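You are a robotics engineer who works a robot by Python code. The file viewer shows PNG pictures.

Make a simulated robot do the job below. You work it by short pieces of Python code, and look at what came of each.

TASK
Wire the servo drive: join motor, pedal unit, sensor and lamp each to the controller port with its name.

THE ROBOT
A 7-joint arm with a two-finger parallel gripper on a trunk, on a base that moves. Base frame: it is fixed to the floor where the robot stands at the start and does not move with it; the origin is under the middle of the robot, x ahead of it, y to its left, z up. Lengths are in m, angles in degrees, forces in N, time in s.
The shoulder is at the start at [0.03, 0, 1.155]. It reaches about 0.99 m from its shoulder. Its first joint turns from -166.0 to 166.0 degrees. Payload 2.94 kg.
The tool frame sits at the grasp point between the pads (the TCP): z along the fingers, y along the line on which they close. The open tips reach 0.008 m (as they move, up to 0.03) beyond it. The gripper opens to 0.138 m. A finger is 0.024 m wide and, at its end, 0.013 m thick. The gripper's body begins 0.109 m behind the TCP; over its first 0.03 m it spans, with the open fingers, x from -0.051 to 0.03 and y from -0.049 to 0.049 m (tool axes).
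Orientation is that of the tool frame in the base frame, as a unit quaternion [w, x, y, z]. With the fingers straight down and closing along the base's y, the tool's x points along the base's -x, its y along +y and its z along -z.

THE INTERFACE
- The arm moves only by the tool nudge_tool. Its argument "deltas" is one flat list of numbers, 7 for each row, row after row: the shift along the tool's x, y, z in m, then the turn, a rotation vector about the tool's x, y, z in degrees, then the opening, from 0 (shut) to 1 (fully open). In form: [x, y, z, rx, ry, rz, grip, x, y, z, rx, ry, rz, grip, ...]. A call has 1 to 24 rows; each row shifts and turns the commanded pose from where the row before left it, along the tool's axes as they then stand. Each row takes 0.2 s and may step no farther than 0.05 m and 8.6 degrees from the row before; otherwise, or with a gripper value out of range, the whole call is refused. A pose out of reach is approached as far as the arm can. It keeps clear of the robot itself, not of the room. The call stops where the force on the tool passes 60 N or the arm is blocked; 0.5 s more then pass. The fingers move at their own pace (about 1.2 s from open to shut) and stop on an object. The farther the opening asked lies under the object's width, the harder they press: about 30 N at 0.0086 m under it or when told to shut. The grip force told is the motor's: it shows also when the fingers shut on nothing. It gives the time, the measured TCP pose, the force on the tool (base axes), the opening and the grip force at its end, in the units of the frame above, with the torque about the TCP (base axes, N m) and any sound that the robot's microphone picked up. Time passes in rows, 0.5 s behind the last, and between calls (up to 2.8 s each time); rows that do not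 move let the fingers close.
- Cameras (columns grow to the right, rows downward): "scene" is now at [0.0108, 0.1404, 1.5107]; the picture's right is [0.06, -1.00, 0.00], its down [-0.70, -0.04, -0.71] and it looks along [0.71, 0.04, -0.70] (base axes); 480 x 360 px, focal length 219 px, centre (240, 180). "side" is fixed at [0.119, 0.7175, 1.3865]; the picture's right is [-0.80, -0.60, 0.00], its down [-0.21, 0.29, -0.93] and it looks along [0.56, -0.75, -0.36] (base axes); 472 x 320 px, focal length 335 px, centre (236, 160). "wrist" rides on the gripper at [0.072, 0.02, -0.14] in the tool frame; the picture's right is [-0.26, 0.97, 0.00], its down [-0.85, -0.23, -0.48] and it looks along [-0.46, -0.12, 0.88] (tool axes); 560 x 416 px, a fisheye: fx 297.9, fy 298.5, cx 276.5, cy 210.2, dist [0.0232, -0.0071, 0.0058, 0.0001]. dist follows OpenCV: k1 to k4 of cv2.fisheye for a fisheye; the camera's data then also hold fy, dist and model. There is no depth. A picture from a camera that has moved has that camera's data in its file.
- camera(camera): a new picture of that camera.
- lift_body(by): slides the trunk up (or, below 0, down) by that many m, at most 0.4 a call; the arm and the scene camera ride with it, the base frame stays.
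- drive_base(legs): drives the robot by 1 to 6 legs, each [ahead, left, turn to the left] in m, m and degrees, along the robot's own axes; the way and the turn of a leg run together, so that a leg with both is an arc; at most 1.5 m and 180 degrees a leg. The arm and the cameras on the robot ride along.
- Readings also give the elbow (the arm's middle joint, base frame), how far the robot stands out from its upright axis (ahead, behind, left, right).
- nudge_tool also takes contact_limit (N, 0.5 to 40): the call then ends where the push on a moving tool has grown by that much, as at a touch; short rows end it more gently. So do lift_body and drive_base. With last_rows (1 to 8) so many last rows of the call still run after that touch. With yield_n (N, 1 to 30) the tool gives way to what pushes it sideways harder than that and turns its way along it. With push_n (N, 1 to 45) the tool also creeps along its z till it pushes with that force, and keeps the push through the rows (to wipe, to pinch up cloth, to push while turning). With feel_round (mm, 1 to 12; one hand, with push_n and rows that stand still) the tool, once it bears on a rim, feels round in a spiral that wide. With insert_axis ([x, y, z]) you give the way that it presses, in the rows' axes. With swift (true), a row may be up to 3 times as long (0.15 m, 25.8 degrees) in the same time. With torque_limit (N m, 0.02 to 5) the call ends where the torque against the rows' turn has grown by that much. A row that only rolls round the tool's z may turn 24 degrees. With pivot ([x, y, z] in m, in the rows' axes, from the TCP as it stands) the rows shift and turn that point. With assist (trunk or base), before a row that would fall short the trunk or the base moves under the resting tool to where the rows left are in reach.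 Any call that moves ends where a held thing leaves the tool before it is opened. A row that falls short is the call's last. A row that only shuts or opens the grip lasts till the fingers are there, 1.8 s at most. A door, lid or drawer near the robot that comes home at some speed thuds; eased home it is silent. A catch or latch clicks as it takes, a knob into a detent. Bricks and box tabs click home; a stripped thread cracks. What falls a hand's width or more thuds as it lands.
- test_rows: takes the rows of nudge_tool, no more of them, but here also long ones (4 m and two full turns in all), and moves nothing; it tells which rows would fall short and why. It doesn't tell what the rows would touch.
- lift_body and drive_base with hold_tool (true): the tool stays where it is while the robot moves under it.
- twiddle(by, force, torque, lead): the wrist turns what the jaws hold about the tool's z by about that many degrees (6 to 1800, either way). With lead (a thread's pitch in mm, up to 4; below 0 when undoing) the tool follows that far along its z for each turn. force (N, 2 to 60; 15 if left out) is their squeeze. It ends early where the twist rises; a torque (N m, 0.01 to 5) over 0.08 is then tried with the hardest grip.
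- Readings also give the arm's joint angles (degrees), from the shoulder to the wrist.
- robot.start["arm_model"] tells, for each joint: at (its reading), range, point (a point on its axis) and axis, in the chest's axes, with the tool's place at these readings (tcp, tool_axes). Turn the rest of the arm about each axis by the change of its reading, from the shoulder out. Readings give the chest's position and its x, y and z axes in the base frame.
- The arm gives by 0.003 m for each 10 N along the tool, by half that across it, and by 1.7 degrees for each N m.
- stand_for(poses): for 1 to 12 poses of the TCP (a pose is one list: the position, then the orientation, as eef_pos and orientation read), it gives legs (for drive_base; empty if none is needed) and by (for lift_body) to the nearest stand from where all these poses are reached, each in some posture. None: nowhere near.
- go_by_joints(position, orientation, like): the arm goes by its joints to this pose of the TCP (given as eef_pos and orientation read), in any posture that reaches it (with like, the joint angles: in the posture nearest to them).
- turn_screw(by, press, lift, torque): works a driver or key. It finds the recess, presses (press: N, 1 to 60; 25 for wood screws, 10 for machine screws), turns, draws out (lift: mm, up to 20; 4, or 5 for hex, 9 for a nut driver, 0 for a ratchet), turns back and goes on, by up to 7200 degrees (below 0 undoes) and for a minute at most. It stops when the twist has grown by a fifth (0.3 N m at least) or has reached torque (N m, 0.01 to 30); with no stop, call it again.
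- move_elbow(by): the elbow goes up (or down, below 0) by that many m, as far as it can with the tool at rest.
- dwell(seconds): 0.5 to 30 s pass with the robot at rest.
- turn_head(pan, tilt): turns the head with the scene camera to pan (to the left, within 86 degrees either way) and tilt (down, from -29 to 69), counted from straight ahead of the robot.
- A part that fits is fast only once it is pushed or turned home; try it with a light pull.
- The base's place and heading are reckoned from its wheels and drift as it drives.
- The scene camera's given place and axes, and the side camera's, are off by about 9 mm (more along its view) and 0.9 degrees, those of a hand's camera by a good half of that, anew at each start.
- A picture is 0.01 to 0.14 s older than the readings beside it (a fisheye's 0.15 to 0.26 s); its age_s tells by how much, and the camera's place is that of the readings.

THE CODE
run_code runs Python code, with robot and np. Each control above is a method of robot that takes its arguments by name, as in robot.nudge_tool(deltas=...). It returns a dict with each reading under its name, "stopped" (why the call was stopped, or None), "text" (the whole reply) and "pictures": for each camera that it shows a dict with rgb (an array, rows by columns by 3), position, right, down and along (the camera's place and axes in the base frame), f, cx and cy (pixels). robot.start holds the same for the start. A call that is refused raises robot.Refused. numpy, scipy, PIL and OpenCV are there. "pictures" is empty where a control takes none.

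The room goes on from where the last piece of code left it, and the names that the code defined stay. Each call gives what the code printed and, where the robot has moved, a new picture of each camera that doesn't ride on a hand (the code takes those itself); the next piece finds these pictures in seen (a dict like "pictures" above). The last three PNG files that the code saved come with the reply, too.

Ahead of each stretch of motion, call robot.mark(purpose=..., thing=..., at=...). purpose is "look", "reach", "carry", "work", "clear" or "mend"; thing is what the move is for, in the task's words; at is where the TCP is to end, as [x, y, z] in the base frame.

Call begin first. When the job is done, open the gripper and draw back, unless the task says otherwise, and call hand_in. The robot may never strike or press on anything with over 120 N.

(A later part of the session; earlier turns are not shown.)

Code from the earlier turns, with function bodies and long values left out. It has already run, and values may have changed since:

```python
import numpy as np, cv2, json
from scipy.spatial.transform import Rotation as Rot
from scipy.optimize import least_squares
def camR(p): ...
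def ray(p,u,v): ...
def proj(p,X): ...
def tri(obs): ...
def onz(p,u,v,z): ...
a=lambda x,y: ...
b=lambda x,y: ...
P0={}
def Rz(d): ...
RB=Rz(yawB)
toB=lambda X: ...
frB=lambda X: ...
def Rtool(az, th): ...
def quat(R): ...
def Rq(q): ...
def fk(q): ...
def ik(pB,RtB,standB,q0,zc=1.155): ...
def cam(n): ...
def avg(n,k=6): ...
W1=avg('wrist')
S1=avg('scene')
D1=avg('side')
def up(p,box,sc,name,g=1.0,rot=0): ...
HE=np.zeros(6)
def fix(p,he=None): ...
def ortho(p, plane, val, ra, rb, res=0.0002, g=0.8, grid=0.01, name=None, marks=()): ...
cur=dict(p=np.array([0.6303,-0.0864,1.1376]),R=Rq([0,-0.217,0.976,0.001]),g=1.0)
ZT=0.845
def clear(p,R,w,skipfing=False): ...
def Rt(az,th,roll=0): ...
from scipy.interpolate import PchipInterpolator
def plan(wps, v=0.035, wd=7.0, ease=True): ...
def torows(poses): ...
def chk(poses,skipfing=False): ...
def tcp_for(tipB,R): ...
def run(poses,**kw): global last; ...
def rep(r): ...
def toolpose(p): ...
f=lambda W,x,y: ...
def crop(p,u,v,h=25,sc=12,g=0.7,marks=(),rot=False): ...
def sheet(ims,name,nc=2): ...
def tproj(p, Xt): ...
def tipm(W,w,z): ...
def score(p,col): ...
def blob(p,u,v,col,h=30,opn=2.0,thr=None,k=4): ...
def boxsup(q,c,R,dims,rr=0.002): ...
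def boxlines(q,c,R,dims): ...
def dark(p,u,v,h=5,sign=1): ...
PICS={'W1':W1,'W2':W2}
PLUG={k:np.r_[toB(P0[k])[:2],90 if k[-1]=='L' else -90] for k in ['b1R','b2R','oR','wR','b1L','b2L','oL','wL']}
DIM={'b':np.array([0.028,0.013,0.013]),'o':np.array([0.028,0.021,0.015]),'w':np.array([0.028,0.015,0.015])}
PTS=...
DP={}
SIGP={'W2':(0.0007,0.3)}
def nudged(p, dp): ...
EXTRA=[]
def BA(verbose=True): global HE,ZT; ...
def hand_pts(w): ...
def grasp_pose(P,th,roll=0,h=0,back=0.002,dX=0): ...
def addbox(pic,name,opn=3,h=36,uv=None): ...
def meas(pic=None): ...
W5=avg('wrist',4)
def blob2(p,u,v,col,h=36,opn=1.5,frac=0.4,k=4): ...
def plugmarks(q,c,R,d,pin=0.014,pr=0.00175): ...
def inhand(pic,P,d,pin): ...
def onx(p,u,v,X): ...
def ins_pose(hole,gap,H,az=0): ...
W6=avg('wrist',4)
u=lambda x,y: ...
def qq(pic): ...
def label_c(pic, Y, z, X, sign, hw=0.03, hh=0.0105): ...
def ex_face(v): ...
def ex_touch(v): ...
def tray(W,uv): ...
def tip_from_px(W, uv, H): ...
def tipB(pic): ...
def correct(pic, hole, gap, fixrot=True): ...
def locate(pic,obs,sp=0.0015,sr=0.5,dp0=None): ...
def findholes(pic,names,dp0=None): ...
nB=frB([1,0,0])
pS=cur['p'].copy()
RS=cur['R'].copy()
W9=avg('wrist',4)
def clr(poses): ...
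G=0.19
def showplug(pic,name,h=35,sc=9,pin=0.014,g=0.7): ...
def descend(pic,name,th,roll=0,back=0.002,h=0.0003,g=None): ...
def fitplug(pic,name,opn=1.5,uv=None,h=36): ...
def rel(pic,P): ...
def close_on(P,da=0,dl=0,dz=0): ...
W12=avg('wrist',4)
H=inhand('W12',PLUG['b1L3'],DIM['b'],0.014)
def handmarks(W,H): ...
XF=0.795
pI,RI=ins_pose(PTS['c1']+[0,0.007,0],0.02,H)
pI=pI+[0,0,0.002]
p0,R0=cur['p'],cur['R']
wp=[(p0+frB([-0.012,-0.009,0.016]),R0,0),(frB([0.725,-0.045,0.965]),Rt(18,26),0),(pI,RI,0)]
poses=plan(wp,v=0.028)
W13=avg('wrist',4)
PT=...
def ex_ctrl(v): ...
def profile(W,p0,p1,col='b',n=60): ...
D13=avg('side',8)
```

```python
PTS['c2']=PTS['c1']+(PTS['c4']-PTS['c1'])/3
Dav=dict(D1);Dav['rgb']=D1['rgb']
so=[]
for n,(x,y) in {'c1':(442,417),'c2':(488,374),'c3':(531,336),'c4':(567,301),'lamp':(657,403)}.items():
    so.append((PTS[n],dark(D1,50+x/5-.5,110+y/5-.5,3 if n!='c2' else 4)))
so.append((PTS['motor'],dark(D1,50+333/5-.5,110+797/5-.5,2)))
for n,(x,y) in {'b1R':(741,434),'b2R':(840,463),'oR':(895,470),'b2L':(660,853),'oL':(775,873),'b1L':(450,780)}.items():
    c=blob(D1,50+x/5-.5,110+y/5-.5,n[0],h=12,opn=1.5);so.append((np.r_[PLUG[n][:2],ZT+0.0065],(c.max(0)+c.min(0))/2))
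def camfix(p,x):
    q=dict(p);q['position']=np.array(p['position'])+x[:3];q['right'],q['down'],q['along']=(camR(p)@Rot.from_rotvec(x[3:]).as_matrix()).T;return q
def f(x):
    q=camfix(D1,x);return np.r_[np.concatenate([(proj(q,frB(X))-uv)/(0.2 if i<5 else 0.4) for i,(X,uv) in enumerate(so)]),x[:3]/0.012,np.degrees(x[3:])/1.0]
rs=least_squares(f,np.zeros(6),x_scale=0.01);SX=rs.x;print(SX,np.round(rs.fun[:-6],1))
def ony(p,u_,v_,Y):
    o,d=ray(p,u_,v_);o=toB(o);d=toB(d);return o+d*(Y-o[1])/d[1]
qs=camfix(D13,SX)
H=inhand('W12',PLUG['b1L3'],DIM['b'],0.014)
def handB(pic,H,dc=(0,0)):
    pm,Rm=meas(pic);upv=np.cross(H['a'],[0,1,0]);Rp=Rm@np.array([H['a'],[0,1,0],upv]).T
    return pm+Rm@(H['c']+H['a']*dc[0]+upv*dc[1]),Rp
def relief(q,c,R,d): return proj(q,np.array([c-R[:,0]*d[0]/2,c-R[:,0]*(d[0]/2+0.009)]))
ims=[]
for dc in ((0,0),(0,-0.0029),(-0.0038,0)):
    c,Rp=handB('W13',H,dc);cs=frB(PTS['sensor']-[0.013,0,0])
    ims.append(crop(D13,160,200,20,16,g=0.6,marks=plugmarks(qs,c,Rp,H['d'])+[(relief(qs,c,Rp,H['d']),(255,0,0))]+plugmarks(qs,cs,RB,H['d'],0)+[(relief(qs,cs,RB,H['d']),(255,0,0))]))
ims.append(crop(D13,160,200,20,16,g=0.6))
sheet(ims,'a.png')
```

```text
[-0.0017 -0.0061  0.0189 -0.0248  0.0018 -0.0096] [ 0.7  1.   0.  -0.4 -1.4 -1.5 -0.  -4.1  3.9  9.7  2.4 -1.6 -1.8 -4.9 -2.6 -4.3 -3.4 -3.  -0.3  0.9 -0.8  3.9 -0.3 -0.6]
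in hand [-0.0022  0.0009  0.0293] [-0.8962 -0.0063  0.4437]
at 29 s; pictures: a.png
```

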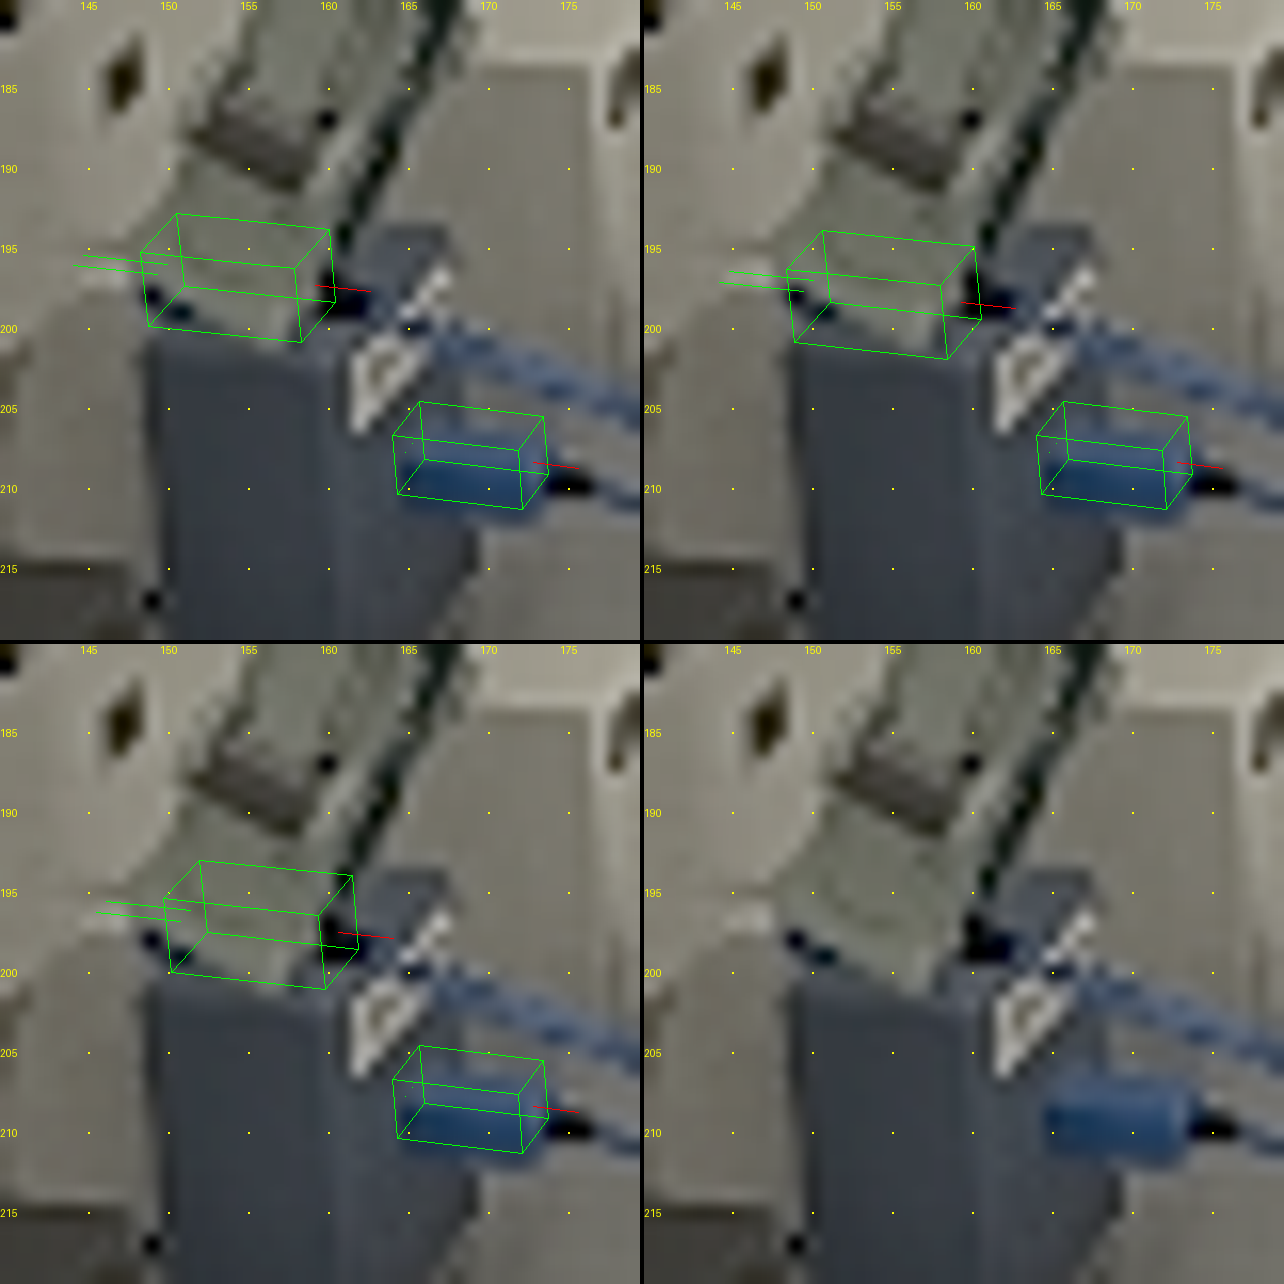

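```python
print([np.round(x[1],1).tolist() for x in so])
so[4]=(PTS['lamp'],np.array([180.9,189.9]))
rs=least_squares(f,np.zeros(6),x_scale=0.01,loss='soft_l1');SX=rs.x;print(SX,np.round(rs.fun[:-6],1))
qs=camfix(D13,SX);ims=[]
for dc in ((0,0),(0,-0.0029),(-0.0038,0)):
    c,Rp=handB('W13',H,dc);cs=frB(PTS['sensor']-[0.013,0,0])
    ims.append(crop(D13,160,200,20,16,g=0.6,marks=plugmarks(qs,c,Rp,H['d'])+[(relief(qs,c,Rp,H['d']),(255,0,0))]+plugmarks(qs,cs,RB,H['d'],0)+[(relief(qs,cs,RB,H['d']),(255,0,0))]))
ims.append(crop(D13,160,200,20,16,g=0.6))
sheet(ims,'a.png')
```

```text
[[138.0, 193.1], [147.3, 184.5], [155.8, 176.6], [163.0, 169.8], [179.3, 186.5], [115.4, 268.9], [197.6, 196.4], [217.2, 202.5], [228.5, 203.8], [181.6, 280.5], [204.2, 283.6], [139.5, 265.8]]
[-0.012  -0.0068 -0.0035 -0.0018 -0.0077  0.001 ] [-0.2 -0.3 -0.1  0.  -0.8  0.5  1.2 -0.6 -0.2  1.3  1.4 -2.   0.5 -0.6 -0.1 -1.  -0.8 -0.1  0.2  0.1  0.1  2.6 -0.2  0.2]
at 29 s; pictures: a.png
```

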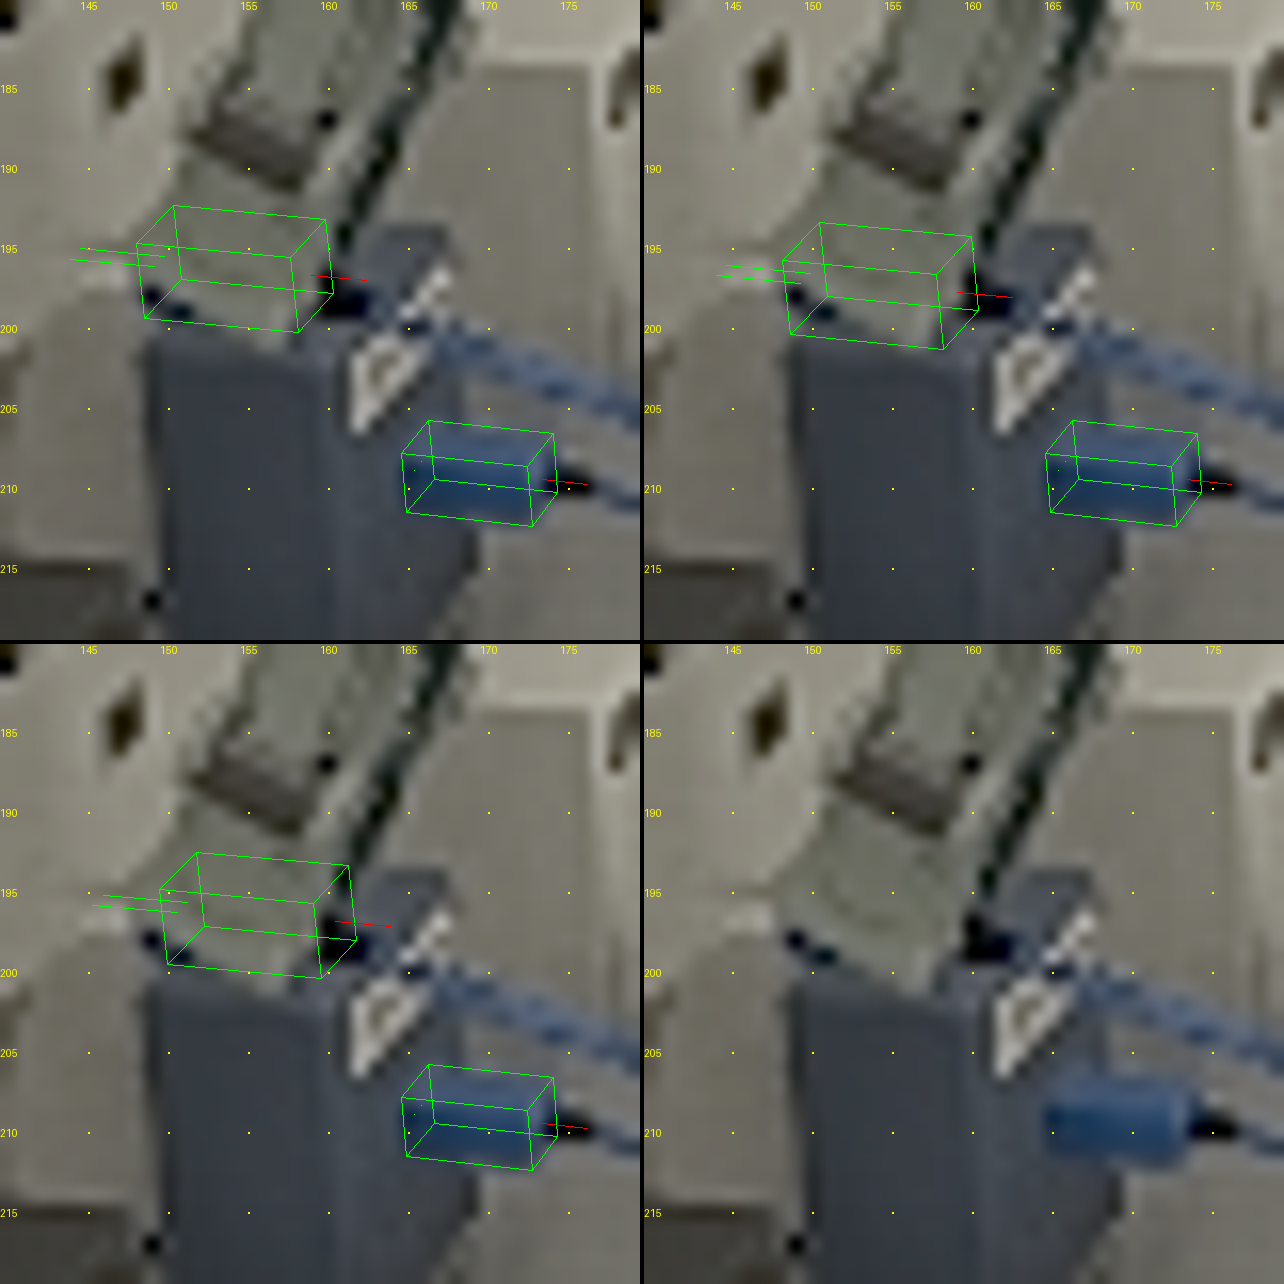

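```python
def adjust(H,da=0,du=0,pitch=0,dy=0):
    H=dict(H);upv=np.cross(H['a'],[0,1,0]);H['c']=H['c']+H['a']*da+upv*du+[0,dy,0]
    H['a']=H['a']*np.cos(np.radians(pitch))+upv*np.sin(np.radians(pitch));H['tip']=H['c']+H['a']*(H['d'][0]/2+H['pin']);return H
H=adjust(H,0,-0.0032,1.5,-0.0004)
sheet([crop(W13,272,203,32,10,g=0.5,marks=handmarks(W13,H))],'b.png',1)
print(tipB('W13'),PTS['c1'])
p,R=correct('W13',PTS['c1'],0.004)
r=run(plan([(p,R,0)],v=0.006))
W14=avg('wrist',4);PICS['W14']=W14
locate('W14',findholes('W14',['c3','c4'],DP['W13'])+[('lamp',dark(W14,*proj(fix(nudged(W14,DP['W13'])),frB(PTS['lamp'])),5))],dp0=DP['W13']*0.5);print(tipB('W14'))
D14=avg('side',8);qs=camfix(D14,SX);c,Rp=handB('W14',H)
sheet([crop(W14,275,212,32,10,g=0.6,marks=[tproj(W14,H['tip']),(proj(qq('W14'),frB(PTS['c1'])),(255,0,0))]),crop(D14,148,194,16,20,g=0.6,marks=plugmarks(qs,c,Rp,H['d'])+[(relief(qs,c,Rp,H['d']),(255,0,0))])],'a.png')
```

```text
(array([ 0.7749, -0.078 ,  1.0018]), array([0.9998, 0.0038, 0.02  ])) [ 0.7953 -0.0848  1.005 ]
move tip mm [16.4 -6.8  3.2] rot [-0.15  1.15 -0.22]
t 30.2 stop None tcpB [ 0.75   -0.0833  1.0349] err mm [-1.2 -0.4 -0.9] rot [ 0.02 -0.08  0.04]
  F_B [-0.2 -0.8  0.2] T_B [-0.01  0.05 -0.01] w 0.0142 gf 30.0 q [-20.9, 15.5, -11.6, 85.6, -1.9, 54.3, 11.4]
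   ["joints allow a turn about the tool's z of: [170.0, -190.0]"]
W14 dp [-0.5  0.5 -0.2] [0.06 0.13 0.  ] res [-0.1  0.1  0.1 -0.1 -0.   0. ]
(array([ 0.7896, -0.0827,  1.0068]), array([ 1.    , -0.0024,  0.0072]))
at 30 s; pictures: scene, side, b.png, a.png
```

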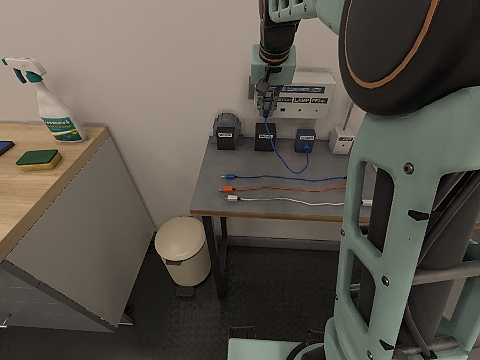

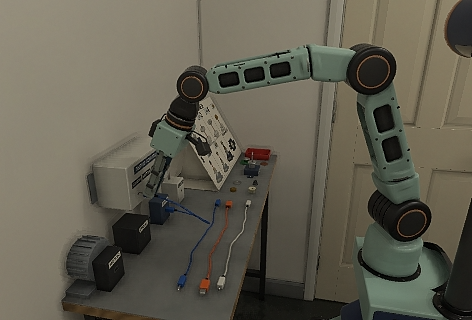

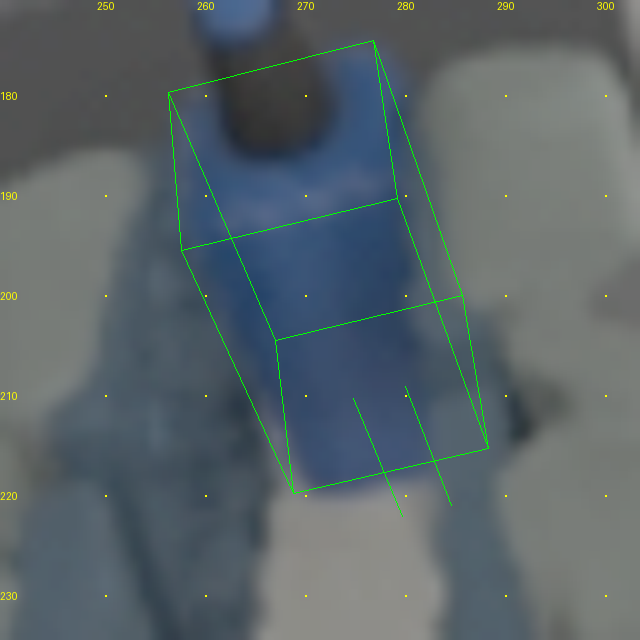

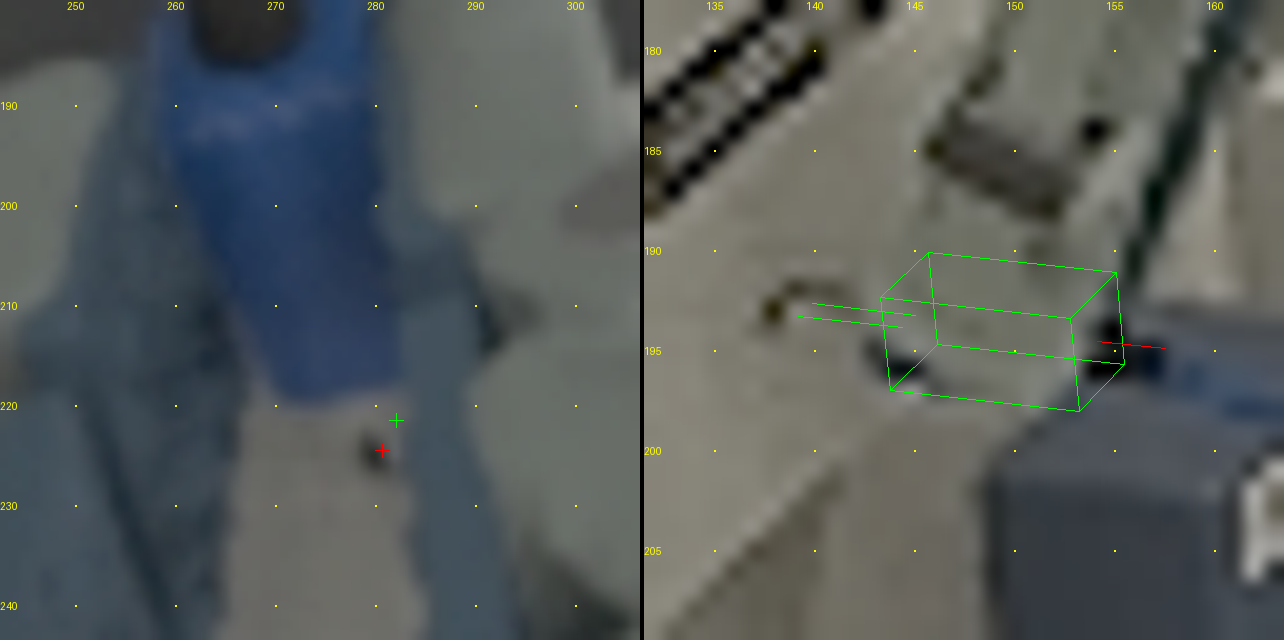

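```python
H=adjust(H,0.0012,-0.0003,2.5,0.0003);print(tipB('W14'),tproj(W14,H['tip']))
def press(hole,pic,gap=0.0018,n=18,fr=3,fixrot=True,thing=''):
    robot.mark(purpose='work',thing=thing,at=ins_pose(hole,-H['pin'],H)[0].tolist())
    p,R=correct(pic,hole,gap,fixrot)
    r=run([(p,R,0)]);x0=toB(r['eef_pos'])
    ax=R.T@nB
    r=run([(p,R,0)]*3,push_n=n,feel_round=fr,insert_axis=[float(x) for x in ax])
    print('went',np.round((toB(r['eef_pos'])-x0)*1e3,1));return r
r=press(PTS['c1'],'W14',thing='sensor cable plug into the SENSOR port')
W15=avg('wrist',4);PICS['W15']=W15
locate('W15',findholes('W15',['c3','c4'])+[('lamp',dark(W15,*proj(fix(W15),frB(PTS['lamp'])),5))],sp=0.003,sr=0.8);print(tipB('W15'))
D15=avg('side',8);qs=camfix(D15,SX);cs=frB(PTS['c1']-[0.013,0,0])
sheet([crop(W15,275,208,40,8,g=0.6,marks=plugmarks(qq('W15'),cs,RB,H['d'],0)),crop(D15,146,194,16,20,g=0.6,marks=plugmarks(qs,cs,RB,H['d'],0)+[(relief(qs,cs,RB,H['d']),(255,0,0))])],'a.png')
```

```text
(array([ 0.7908, -0.0824,  1.0077]), array([ 0.9987, -0.0024,  0.0508])) [283.1195 223.4317]
move tip mm [ 2.7 -2.4 -2.7] rot [-0.07  2.91  0.14]
t 30.9 stop None tcpB [ 0.7551 -0.0845  1.0338] err mm [-0.3  0.8 -1.4] rot [-0.02 -0.21 -0.02]
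  F_B [ 0.5 -0.9  0.3] T_B [ 0.   -0.02  0.01] w 0.0142 gf 29.7 q [-19.7, 18.2, -11.4, 81.2, -0.4, 58.8, 9.9]
   ["joints allow a turn about the tool's z of: [200.0, -190.0]"]
t 35.3 stop stopped in row 3: it sank and bears again, or is held from two sides; the commanded pose is now the measured one tcpB [ 0.7708 -0.0839  1.0356] err mm [0. 0. 0.] rot [0. 0. 0.]
  F_B [-3.7 -0.8  0.6] T_B [-0.01 -0.   -0.01] w 0.0142 gf 30.3 q [-17.2, 25.6, -10.7, 68.6, 2.0, 69.7, 8.0]
   ['mean force: [-5.28, -2.75, -0.38]', "joints allow a turn about the tool's z of: [180.0, -190.0]", 'the tool went since the first touch: [0.0103, 0.0049, 0.0031]', 'heard: snap', 'stopped in row 3: it sank and bears again, or is held from two sides; the commanded pose is now the measured one']
went [15.6  0.7  1.8]
W15 dp [ 0.5  0.8 -0.7] [ 0.03 -0.08 -0.01] res [ 0.   0.   0.  -0.1 -0.   0. ]
(array([ 0.8091, -0.085 ,  1.0017]), array([ 0.9955, -0.0031, -0.0948]))
at 35 s; pictures: scene, side, a.png
```

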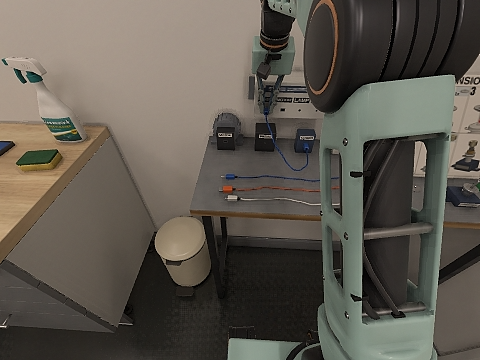

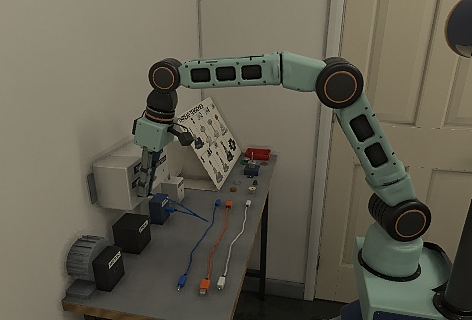

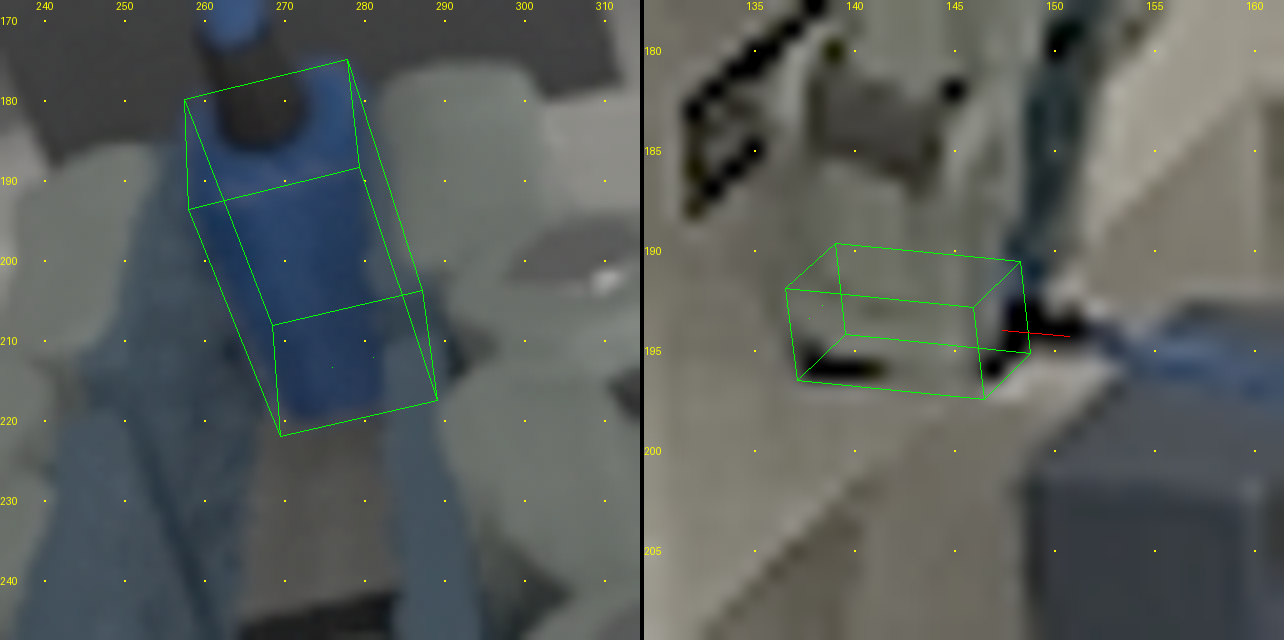

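```python
def pull(d=0.0014):
    global pS,RS
    pS=cur['p'].copy();RS=cur['R'].copy()
    r=run([(pS-nB*d/2,RS,0),(pS-nB*d,RS,0),(pS-nB*d,RS,0),(pS-nB*d,RS,0)])
    print('moved mm',toB(np.array(r['eef_pos'])-pS)*1e3);return r
r=pull()
W16=avg('wrist',4);PICS['W16']=W16
locate('W16',findholes('W16',['c3','c4'])+[('lamp',dark(W16,*proj(fix(W16),frB(PTS['lamp'])),5))],sp=0.003,sr=0.8);print(tipB('W16'))
sheet([crop(W16,275,208,40,8,g=0.6,marks=plugmarks(qq('W16'),cs,RB,H['d'],0))],'a.png',1);up(W16,(0,0,560,416),2.2,'b.png',0.7,180)
```

```text
t 36.1 stop None tcpB [ 0.7707 -0.0839  1.0355] err mm [ 1.3  0.  -0.1] rot [-0.03 -0.13  0.02]
  F_B [ 0.  -0.7  2. ] T_B [ 0.02 -0.07 -0.01] w 0.0142 gf 29.9 q [-17.3, 25.4, -10.7, 69.0, 1.9, 69.3, 8.1]
   ['mean force: [-0.69, 0.17, 0.97]', "joints allow a turn about the tool's z of: [180.0, -190.0]"]
moved mm [-0.0906  0.0423 -0.1   ]
W16 dp [-0.7 -0.5 -1.8] [ 0.13 -0.07 -0.05] res [-0.   0.   0.  -0.1 -0.   0. ]
(array([ 0.8087, -0.0846,  1.0022]), array([ 0.9957, -0.002 , -0.0923]))
at 36 s; pictures: scene, side, a.png, b.png
```

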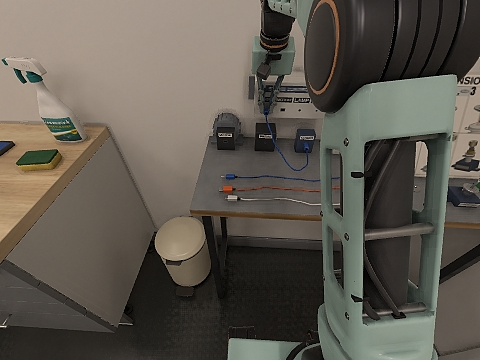

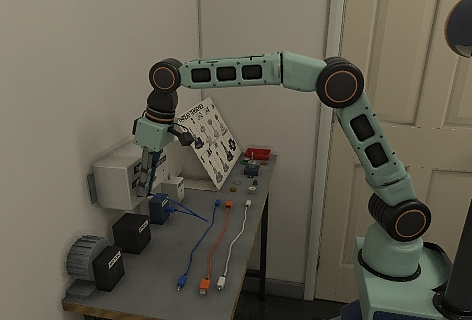

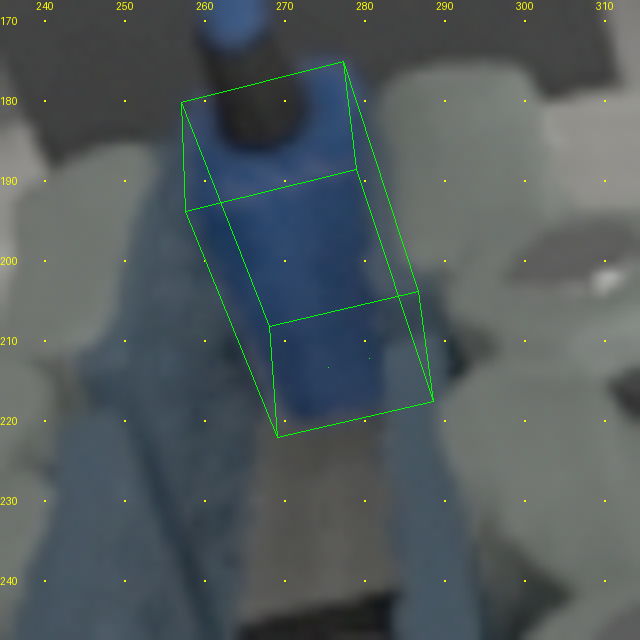

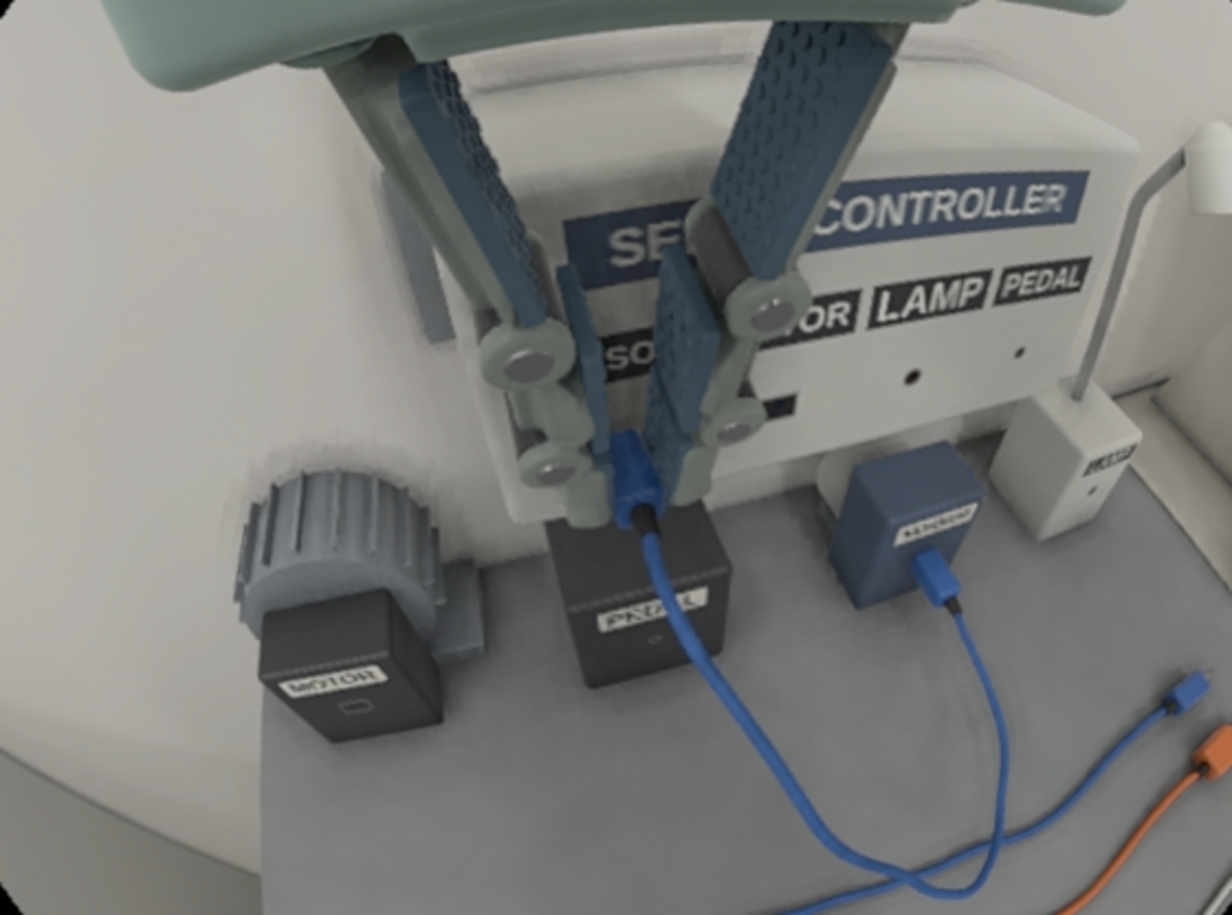

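```python
p=pS-nB*0.0024
r=run([(p,RS,0)]*3);print('moved mm',toB(np.array(r['eef_pos'])-pS)*1e3)
```

```text
t 36.8 stop None tcpB [ 0.7705 -0.0839  1.0353] err mm [ 2.2 -0.  -0.3] rot [-0.04 -0.34 -0.23]
  F_B [2.5 0.6 2.9] T_B [ 0.01 -0.16  0.03] w 0.0142 gf 29.6 q [-17.3, 25.1, -10.7, 69.4, 1.9, 68.9, 8.1]
   ['mean force: [2.26, 1.2, 2.12]', "joints allow a turn about the tool's z of: [180.0, -190.0]"]
moved mm [-0.2235 -0.0061 -0.3   ]
at 37 s; pictures: scene, side
```

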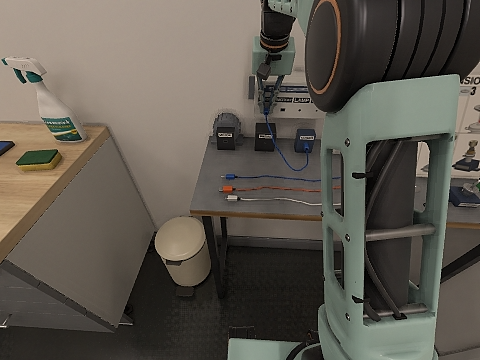

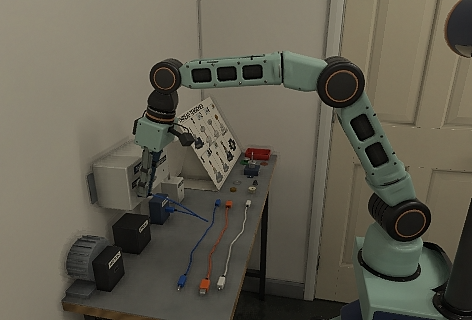

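```python
Sa=avg('scene');Da=avg('side')
# correct the scene camera on known points
sc_obs=[(PTS[n],dark(S1,*proj(S1,frB(toB(P0[n]))),3)) for n in('c1','c2','c3','c4','lamp')]
for n in ('b1R','b2R','oR','b2L','oL','b1L'):
    c=blob(S1,*proj(S1,P0[n]),n[0],h=10,opn=1.2);sc_obs.append((np.r_[PLUG[n][:2],ZT+0.0065],(c.max(0)+c.min(0))/2))
def f2(x):
    q=camfix(S1,x);return np.r_[np.concatenate([(proj(q,frB(X))-uv)/0.3 for X,uv in sc_obs]),x[:3]/0.012,np.degrees(x[3:])/1.0]
rs=least_squares(f2,np.zeros(6),x_scale=0.01,loss='soft_l1');CX=rs.x;print(CX,np.round(rs.fun[:-6],1))
def trace(W,pxs,others,col='b',zmin=None):
    out=[]
    maps=[(q,cv2.GaussianBlur(score(q,col),(0,0),0.8)) for q in others]
    for uv in pxs:
        o,d=ray(W,*uv);t=np.arange(0.08,0.45,0.001);X=o+t[:,None]*d;X=X[X[:,2]>ZT];sc=1
        for q,M in maps:
            w_=proj(q,X).astype(np.float32);sc=sc*np.clip(cv2.remap(M,w_[None,:,0],w_[None,:,1],cv2.INTER_LINEAR)[0]+0.12,0.001,0.4)
        out.append(toB(X[np.argmax(sc)]))
    return np.array(out)
u2=lambda x,y:(559.5-x/2.2,415.5-y/2.2)
px=[u2(*t) for t in [(652,560),(668,610),(700,660),(745,725),(790,785),(825,838),(870,868),(940,893),(990,865),(1003,790),(998,720),(970,640)]]
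C1=trace(qq('W16'),px,[camfix(Sa,CX),camfix(Da,SX)]);print(C1)
im=crop(Da,185,225,55,8,g=0.6,marks=[proj(camfix(Da,SX),frB(x)) for x in C1]);im2=crop(Sa,285,150,55,8,g=0.7,marks=[proj(camfix(Sa,CX),frB(x)) for x in C1]);sheet([im,im2],'a.png')
```

```text
[ 0.0027  0.0003 -0.0034 -0.0021  0.0038  0.0041] [ 1.7 -0.4  0.6  0.3  0.6  0.4 -0.6  0.8  0.  -0.4  0.8 -0.2  0.2 -1.1 -0.9 -0.3 -1.3  0.1 -0.4  0.  -0.3  0.7]
[[ 0.7523 -0.0827  1.0055]
 [ 0.741  -0.0833  0.9986]
 [ 0.7262 -0.087   0.9962]
 [ 0.7095 -0.0935  0.9878]
 [ 0.6943 -0.1017  0.974 ]
 [ 0.6794 -0.1087  0.9599]
 [ 0.6674 -0.1217  0.9449]
 [ 0.6499 -0.1526  0.9081]
 [ 0.6498 -0.1851  0.8852]
 [ 0.6756 -0.2101  0.876 ]
 [ 0.7051 -0.2247  0.8751]
 [ 0.7346 -0.2101  0.9105]]
at 37 s; pictures: a.png
```

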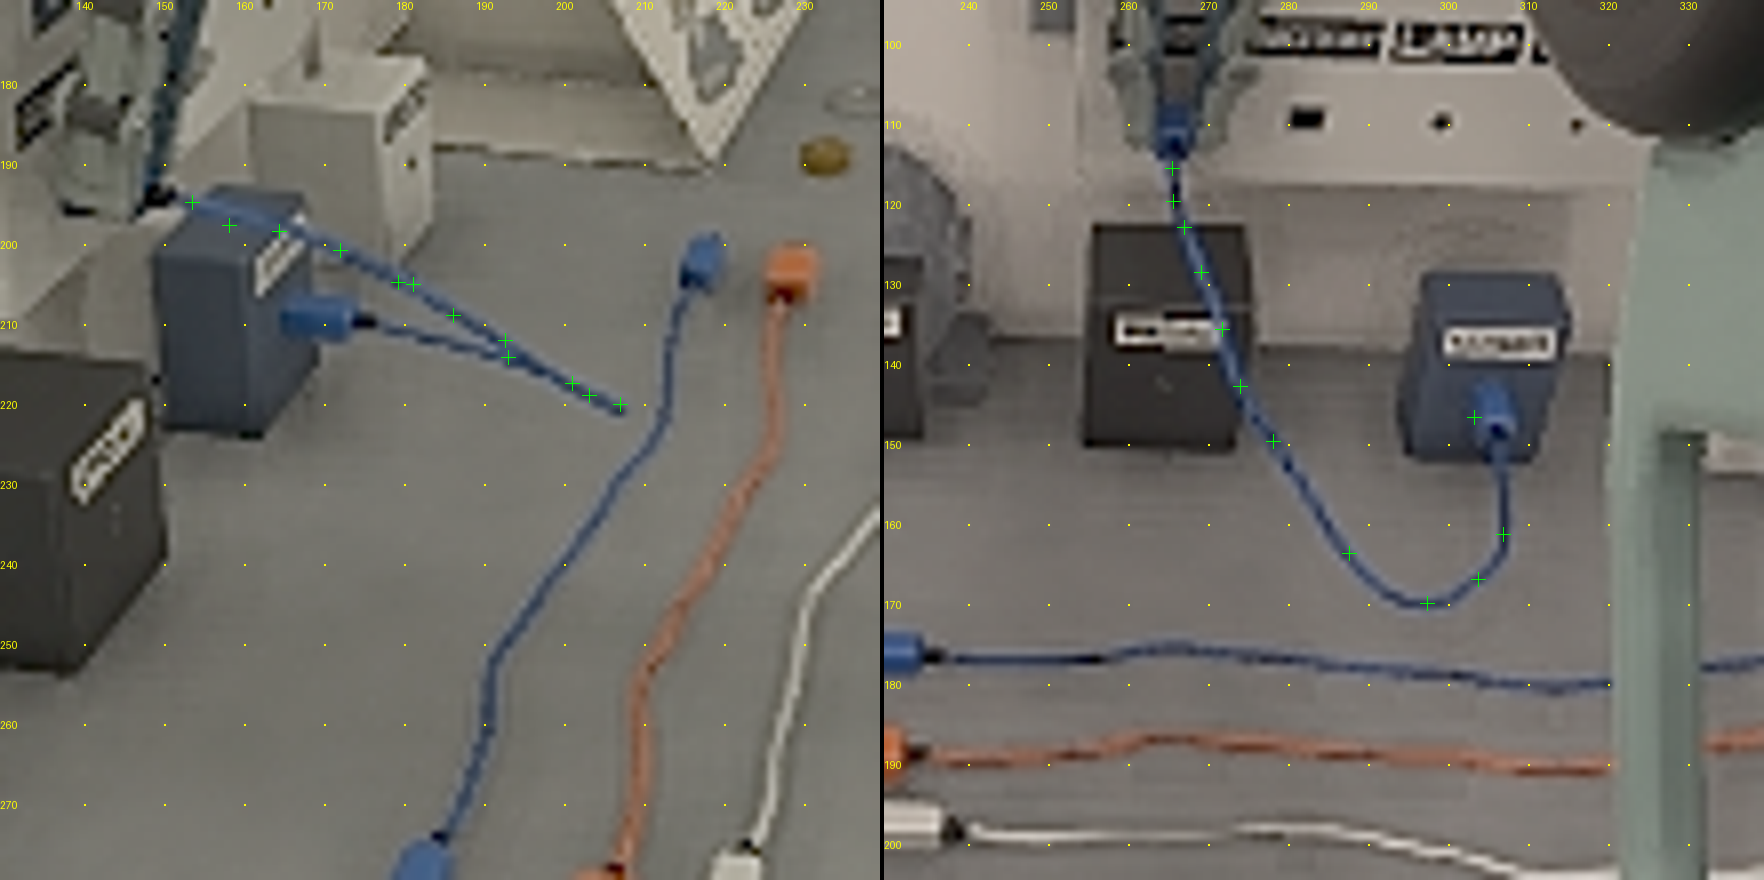

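```python
def dens(P,n=80):
    t=np.r_[0,np.cumsum(np.linalg.norm(np.diff(P,axis=0),axis=1))];return PchipInterpolator(t,P)(np.linspace(0,t[-1],n))
C1[1]=[0.741,-0.0838,1.002]
CAB={'b1':dens(np.vstack([PTS['c1'],PTS['c1']-[0.026,0,0],C1[:-1],[0.74,-0.230,0.878],PTS['sensor']]))}
def cabclear(p,R,w):
    out=(None,1)
    for k,C in CAB.items():
        X=(frB(C)-p)@R;ay=np.abs(X[:,1])
        def bd(lo,hi): return np.linalg.norm(np.maximum(0,np.maximum(np.array(lo)-np.c_[X[:,0],ay,X[:,2]],np.c_[X[:,0],ay,X[:,2]]-np.array(hi))),axis=1).min()
        ds={'tip':bd([-0.012,w/2,0.005],[0.012,w/2+0.014,0.03]),'fing':bd([-0.013,w/2,-0.06],[0.013,w/2+0.023,0.005]),'prox':bd([-0.013,0.012,-0.11],[0.013,0.045,-0.05]),'body':bd([-0.036,0,-0.18],[0.03,0.056,-0.105]),'box':bd([-0.051,0,-0.17],[0,0.025,-0.115]),
            'cam':np.linalg.norm(X-[0.080,0.023,-0.153],axis=1).min()-0.024}
        n=min(ds,key=ds.get)
        if ds[n]-0.002<out[1]:out=(k+':'+n,round(float(ds[n]-0.002),3))
    return out
def clr(poses):print([(c[0],round(float(c[1]),3))+cabclear(p,R,max(0.014,g*0.138)) for p,R,g in poses for c in [clear(p,R,max(0.014,g*0.138))]])
for th in (16,20,24):
    clr([grasp_pose(PLUG['b2L'],th,0,h)+(G,) for h in (0,0.02,0.05)])
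def ins_pose(hole,gap,H,az=0):
    th=np.degrees(np.arctan2(H['a'][2],-H['a'][0]));R=Rt(az,th,H.get('roll',0))
    n=frB([np.cos(np.radians(az)),np.sin(np.radians(az)),0])
    return frB(hole)-gap*n-R@H['tip'],R
for th in (20,):
  for roll in (-25,-30,-35,-40,-45):
    a_=np.array([-np.cos(np.radians(th)),0,np.sin(np.radians(th))]);Ht=dict(a=a_,tip=np.array([-0.002,0,0.028])+a_*0.0267,roll=roll)
    ps=[ins_pose(PTS['pedal'],g_,Ht)+(0.1,) for g_ in(0.02,0,-0.014)];print(roll,toB(ps[0][1][:,2]));clr(ps)
    print(np.round(ik(toB(ps[2][0]),RB.T@ps[2][1],(0.136,-0.179),np.array([-10,25,0,90,0,40,0.]),0.975)[0]))
```

```text
[('ctrl', 0.081, 'b1:cam', 0.032), ('ctrl', 0.081, 'b1:body', 0.04), ('ctrl', 0.081, 'b1:body', 0.048)]
[('ctrl', 0.08, 'b1:body', 0.024), ('ctrl', 0.08, 'b1:body', 0.03), ('ctrl', 0.08, 'b1:body', 0.04)]
[('ctrl', 0.079, 'b1:body', 0.012), ('ctrl', 0.079, 'b1:body', 0.02), ('ctrl', 0.079, 'b1:body', 0.031)]
-25 [ 0.342  -0.3971 -0.8517]
[('pedal', 0.034, 'b1:prox', -0.001), ('pedal', 0.014, 'b1:prox', -0.002), ('pedal', 0.0, 'b1:prox', -0.002)]
[-25.  33.  -5.  84. -33.  57.  33.]
-30 [ 0.342  -0.4698 -0.8138]
[('pedal', 0.034, 'b1:prox', 0.008), ('pedal', 0.014, 'b1:prox', 0.007), ('pedal', 0.0, 'b1:prox', 0.007)]
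[-28.  35.  -6.  82. -37.  60.  36.]
-35 [ 0.342  -0.539  -0.7698]
[('pedal', 0.034, 'b1:prox', 0.016), ('pedal', 0.014, 'b1:prox', 0.016), ('pedal', 0.0, 'b1:prox', 0.016)]
[-30.  37.  -6.  81. -41.  63.  38.]
-40 [ 0.342  -0.604  -0.7198]
[('pedal', 0.034, 'b1:prox', 0.023), ('pedal', 0.014, 'b1:prox', 0.024), ('pedal', 0.0, 'b1:prox', 0.025)]
[-32.  39.  -7.  79. -44.  67.  39.]
-45 [ 0.342  -0.6645 -0.6645]
[('pedal', 0.034, 'b1:prox', 0.03), ('pedal', 0.014, 'b1:prox', 0.032), ('pedal', 0.0, 'b1:prox', 0.033)]
[-34.  42.  -7.  78. -47.  70.  41.]
at 37 s; pictures: none, as the robot has not moved
```

```python
def release(thing,nxt,wp,v=0.035,back=0.0011,dry=False):
    p0=pS-nB*back;R0=cur['R'];save=dict(cur);cur.update(p=p0,g=wp[0][2])
    poses=plan(wp,v=v);cur.update(save);clr(poses)
    if dry:return poses
    robot.mark(purpose='clear',thing=thing,at=wp[0][0].tolist())
    run([(p0,R0,wp[0][2]*0.5),(p0,R0,wp[0][2])])
    if nxt:robot.mark(purpose='reach',thing=nxt,at=wp[-1][0].tolist())
    return run(poses)
ph,Rh=grasp_pose(PLUG['b2L'],20,0,0.022,0.003);ph=ph+[0,0,0.001]
wp=[(pS+frB([-0.012,0,0.024]),RS,G),(frB([0.715,-0.025,1.045]),Rt(22,19),G),(frB([0.665,0.012,0.965]),Rt(68,20),G),(ph,Rh,G)]
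poses=release('','',wp,dry=True)
```

```text
[('ctrl', 0.012, 'b1:tip', 0.021), ('ctrl', 0.024, 'b1:tip', 0.019), ('ctrl', 0.036, 'b1:tip', 0.019), ('ctrl', 0.047, 'b1:tip', 0.034), ('ctrl', 0.057, 'b1:tip', 0.044), ('ctrl', 0.066, 'b1:fing', 0.049), ('ctrl', 0.076, 'b1:fing', 0.054), ('ctrl', 0.086, 'b1:fing', 0.061), ('ctrl', 0.09, 'b1:prox', 0.064), ('ctrl', 0.093, 'b1:prox', 0.061), ('ctrl', 0.093, 'b1:body', 0.06), ('ctrl', 0.09, 'b1:body', 0.046), ('ctrl', 0.086, 'b1:body', 0.036), ('ctrl', 0.083, 'b1:body', 0.032), ('ctrl', 0.08, 'b1:body', 0.03)]
at 37 s; pictures: none, as the robot has not moved
```

```python
r=release('sensor cable plug in the SENSOR port','pedal cable, first plug',wp)
W17=avg('wrist',4);PICS['W17']=W17;up(W17,(0,0,560,416),2.2,'a.png',0.7,180)
D17=avg('side',8);qs=camfix(D17,SX)
sheet([crop(D17,146,194,16,20,g=0.6,marks=plugmarks(qs,cs,RB,H['d'],0)+[(relief(qs,cs,RB,H['d']),(255,0,0))]),crop(D17,146,194,16,20,g=0.6)],'b.png')
```

```text
[('ctrl', 0.012, 'b1:tip', 0.021), ('ctrl', 0.024, 'b1:tip', 0.019), ('ctrl', 0.036, 'b1:tip', 0.019), ('ctrl', 0.047, 'b1:tip', 0.034), ('ctrl', 0.057, 'b1:tip', 0.044), ('ctrl', 0.066, 'b1:fing', 0.049), ('ctrl', 0.076, 'b1:fing', 0.054), ('ctrl', 0.086, 'b1:fing', 0.061), ('ctrl', 0.09, 'b1:prox', 0.064), ('ctrl', 0.093, 'b1:prox', 0.061), ('ctrl', 0.093, 'b1:body', 0.06), ('ctrl', 0.09, 'b1:body', 0.046), ('ctrl', 0.086, 'b1:body', 0.036), ('ctrl', 0.083, 'b1:body', 0.032), ('ctrl', 0.08, 'b1:body', 0.03)]
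t 37.5 stop None tcpB [ 0.7702 -0.0842  1.0336] err mm [ 0.5 -0.3 -2. ] rot [-0.05  0.24 -0.12]
  F_B [ 0.4 -0.3  0.2] T_B [ 0.03 -0.    0.  ] w 0.026 gf 0.1 q [-17.2, 25.5, -10.7, 68.8, 2.0, 69.5, 8.0]
   ["joints allow a turn about the tool's z of: [180.0, -190.0]"]
t 41.0 stop None tcpB [0.6521 0.0062 0.8975] err mm [ 1.  -1.5  1.2] rot [-0.15  0.18 -0.23]
  F_B [ 0.2 -0.7 -0.6] T_B [ 0.01 -0.    0.01] w 0.026 gf 0.0 q [-2.8, 24.3, 10.2, 94.4, 18.0, 59.9, -90.1]
   ["joints allow a turn about the tool's z of: [280.0, -140.0]"]
at 41 s; pictures: scene, side, a.png, b.png
```

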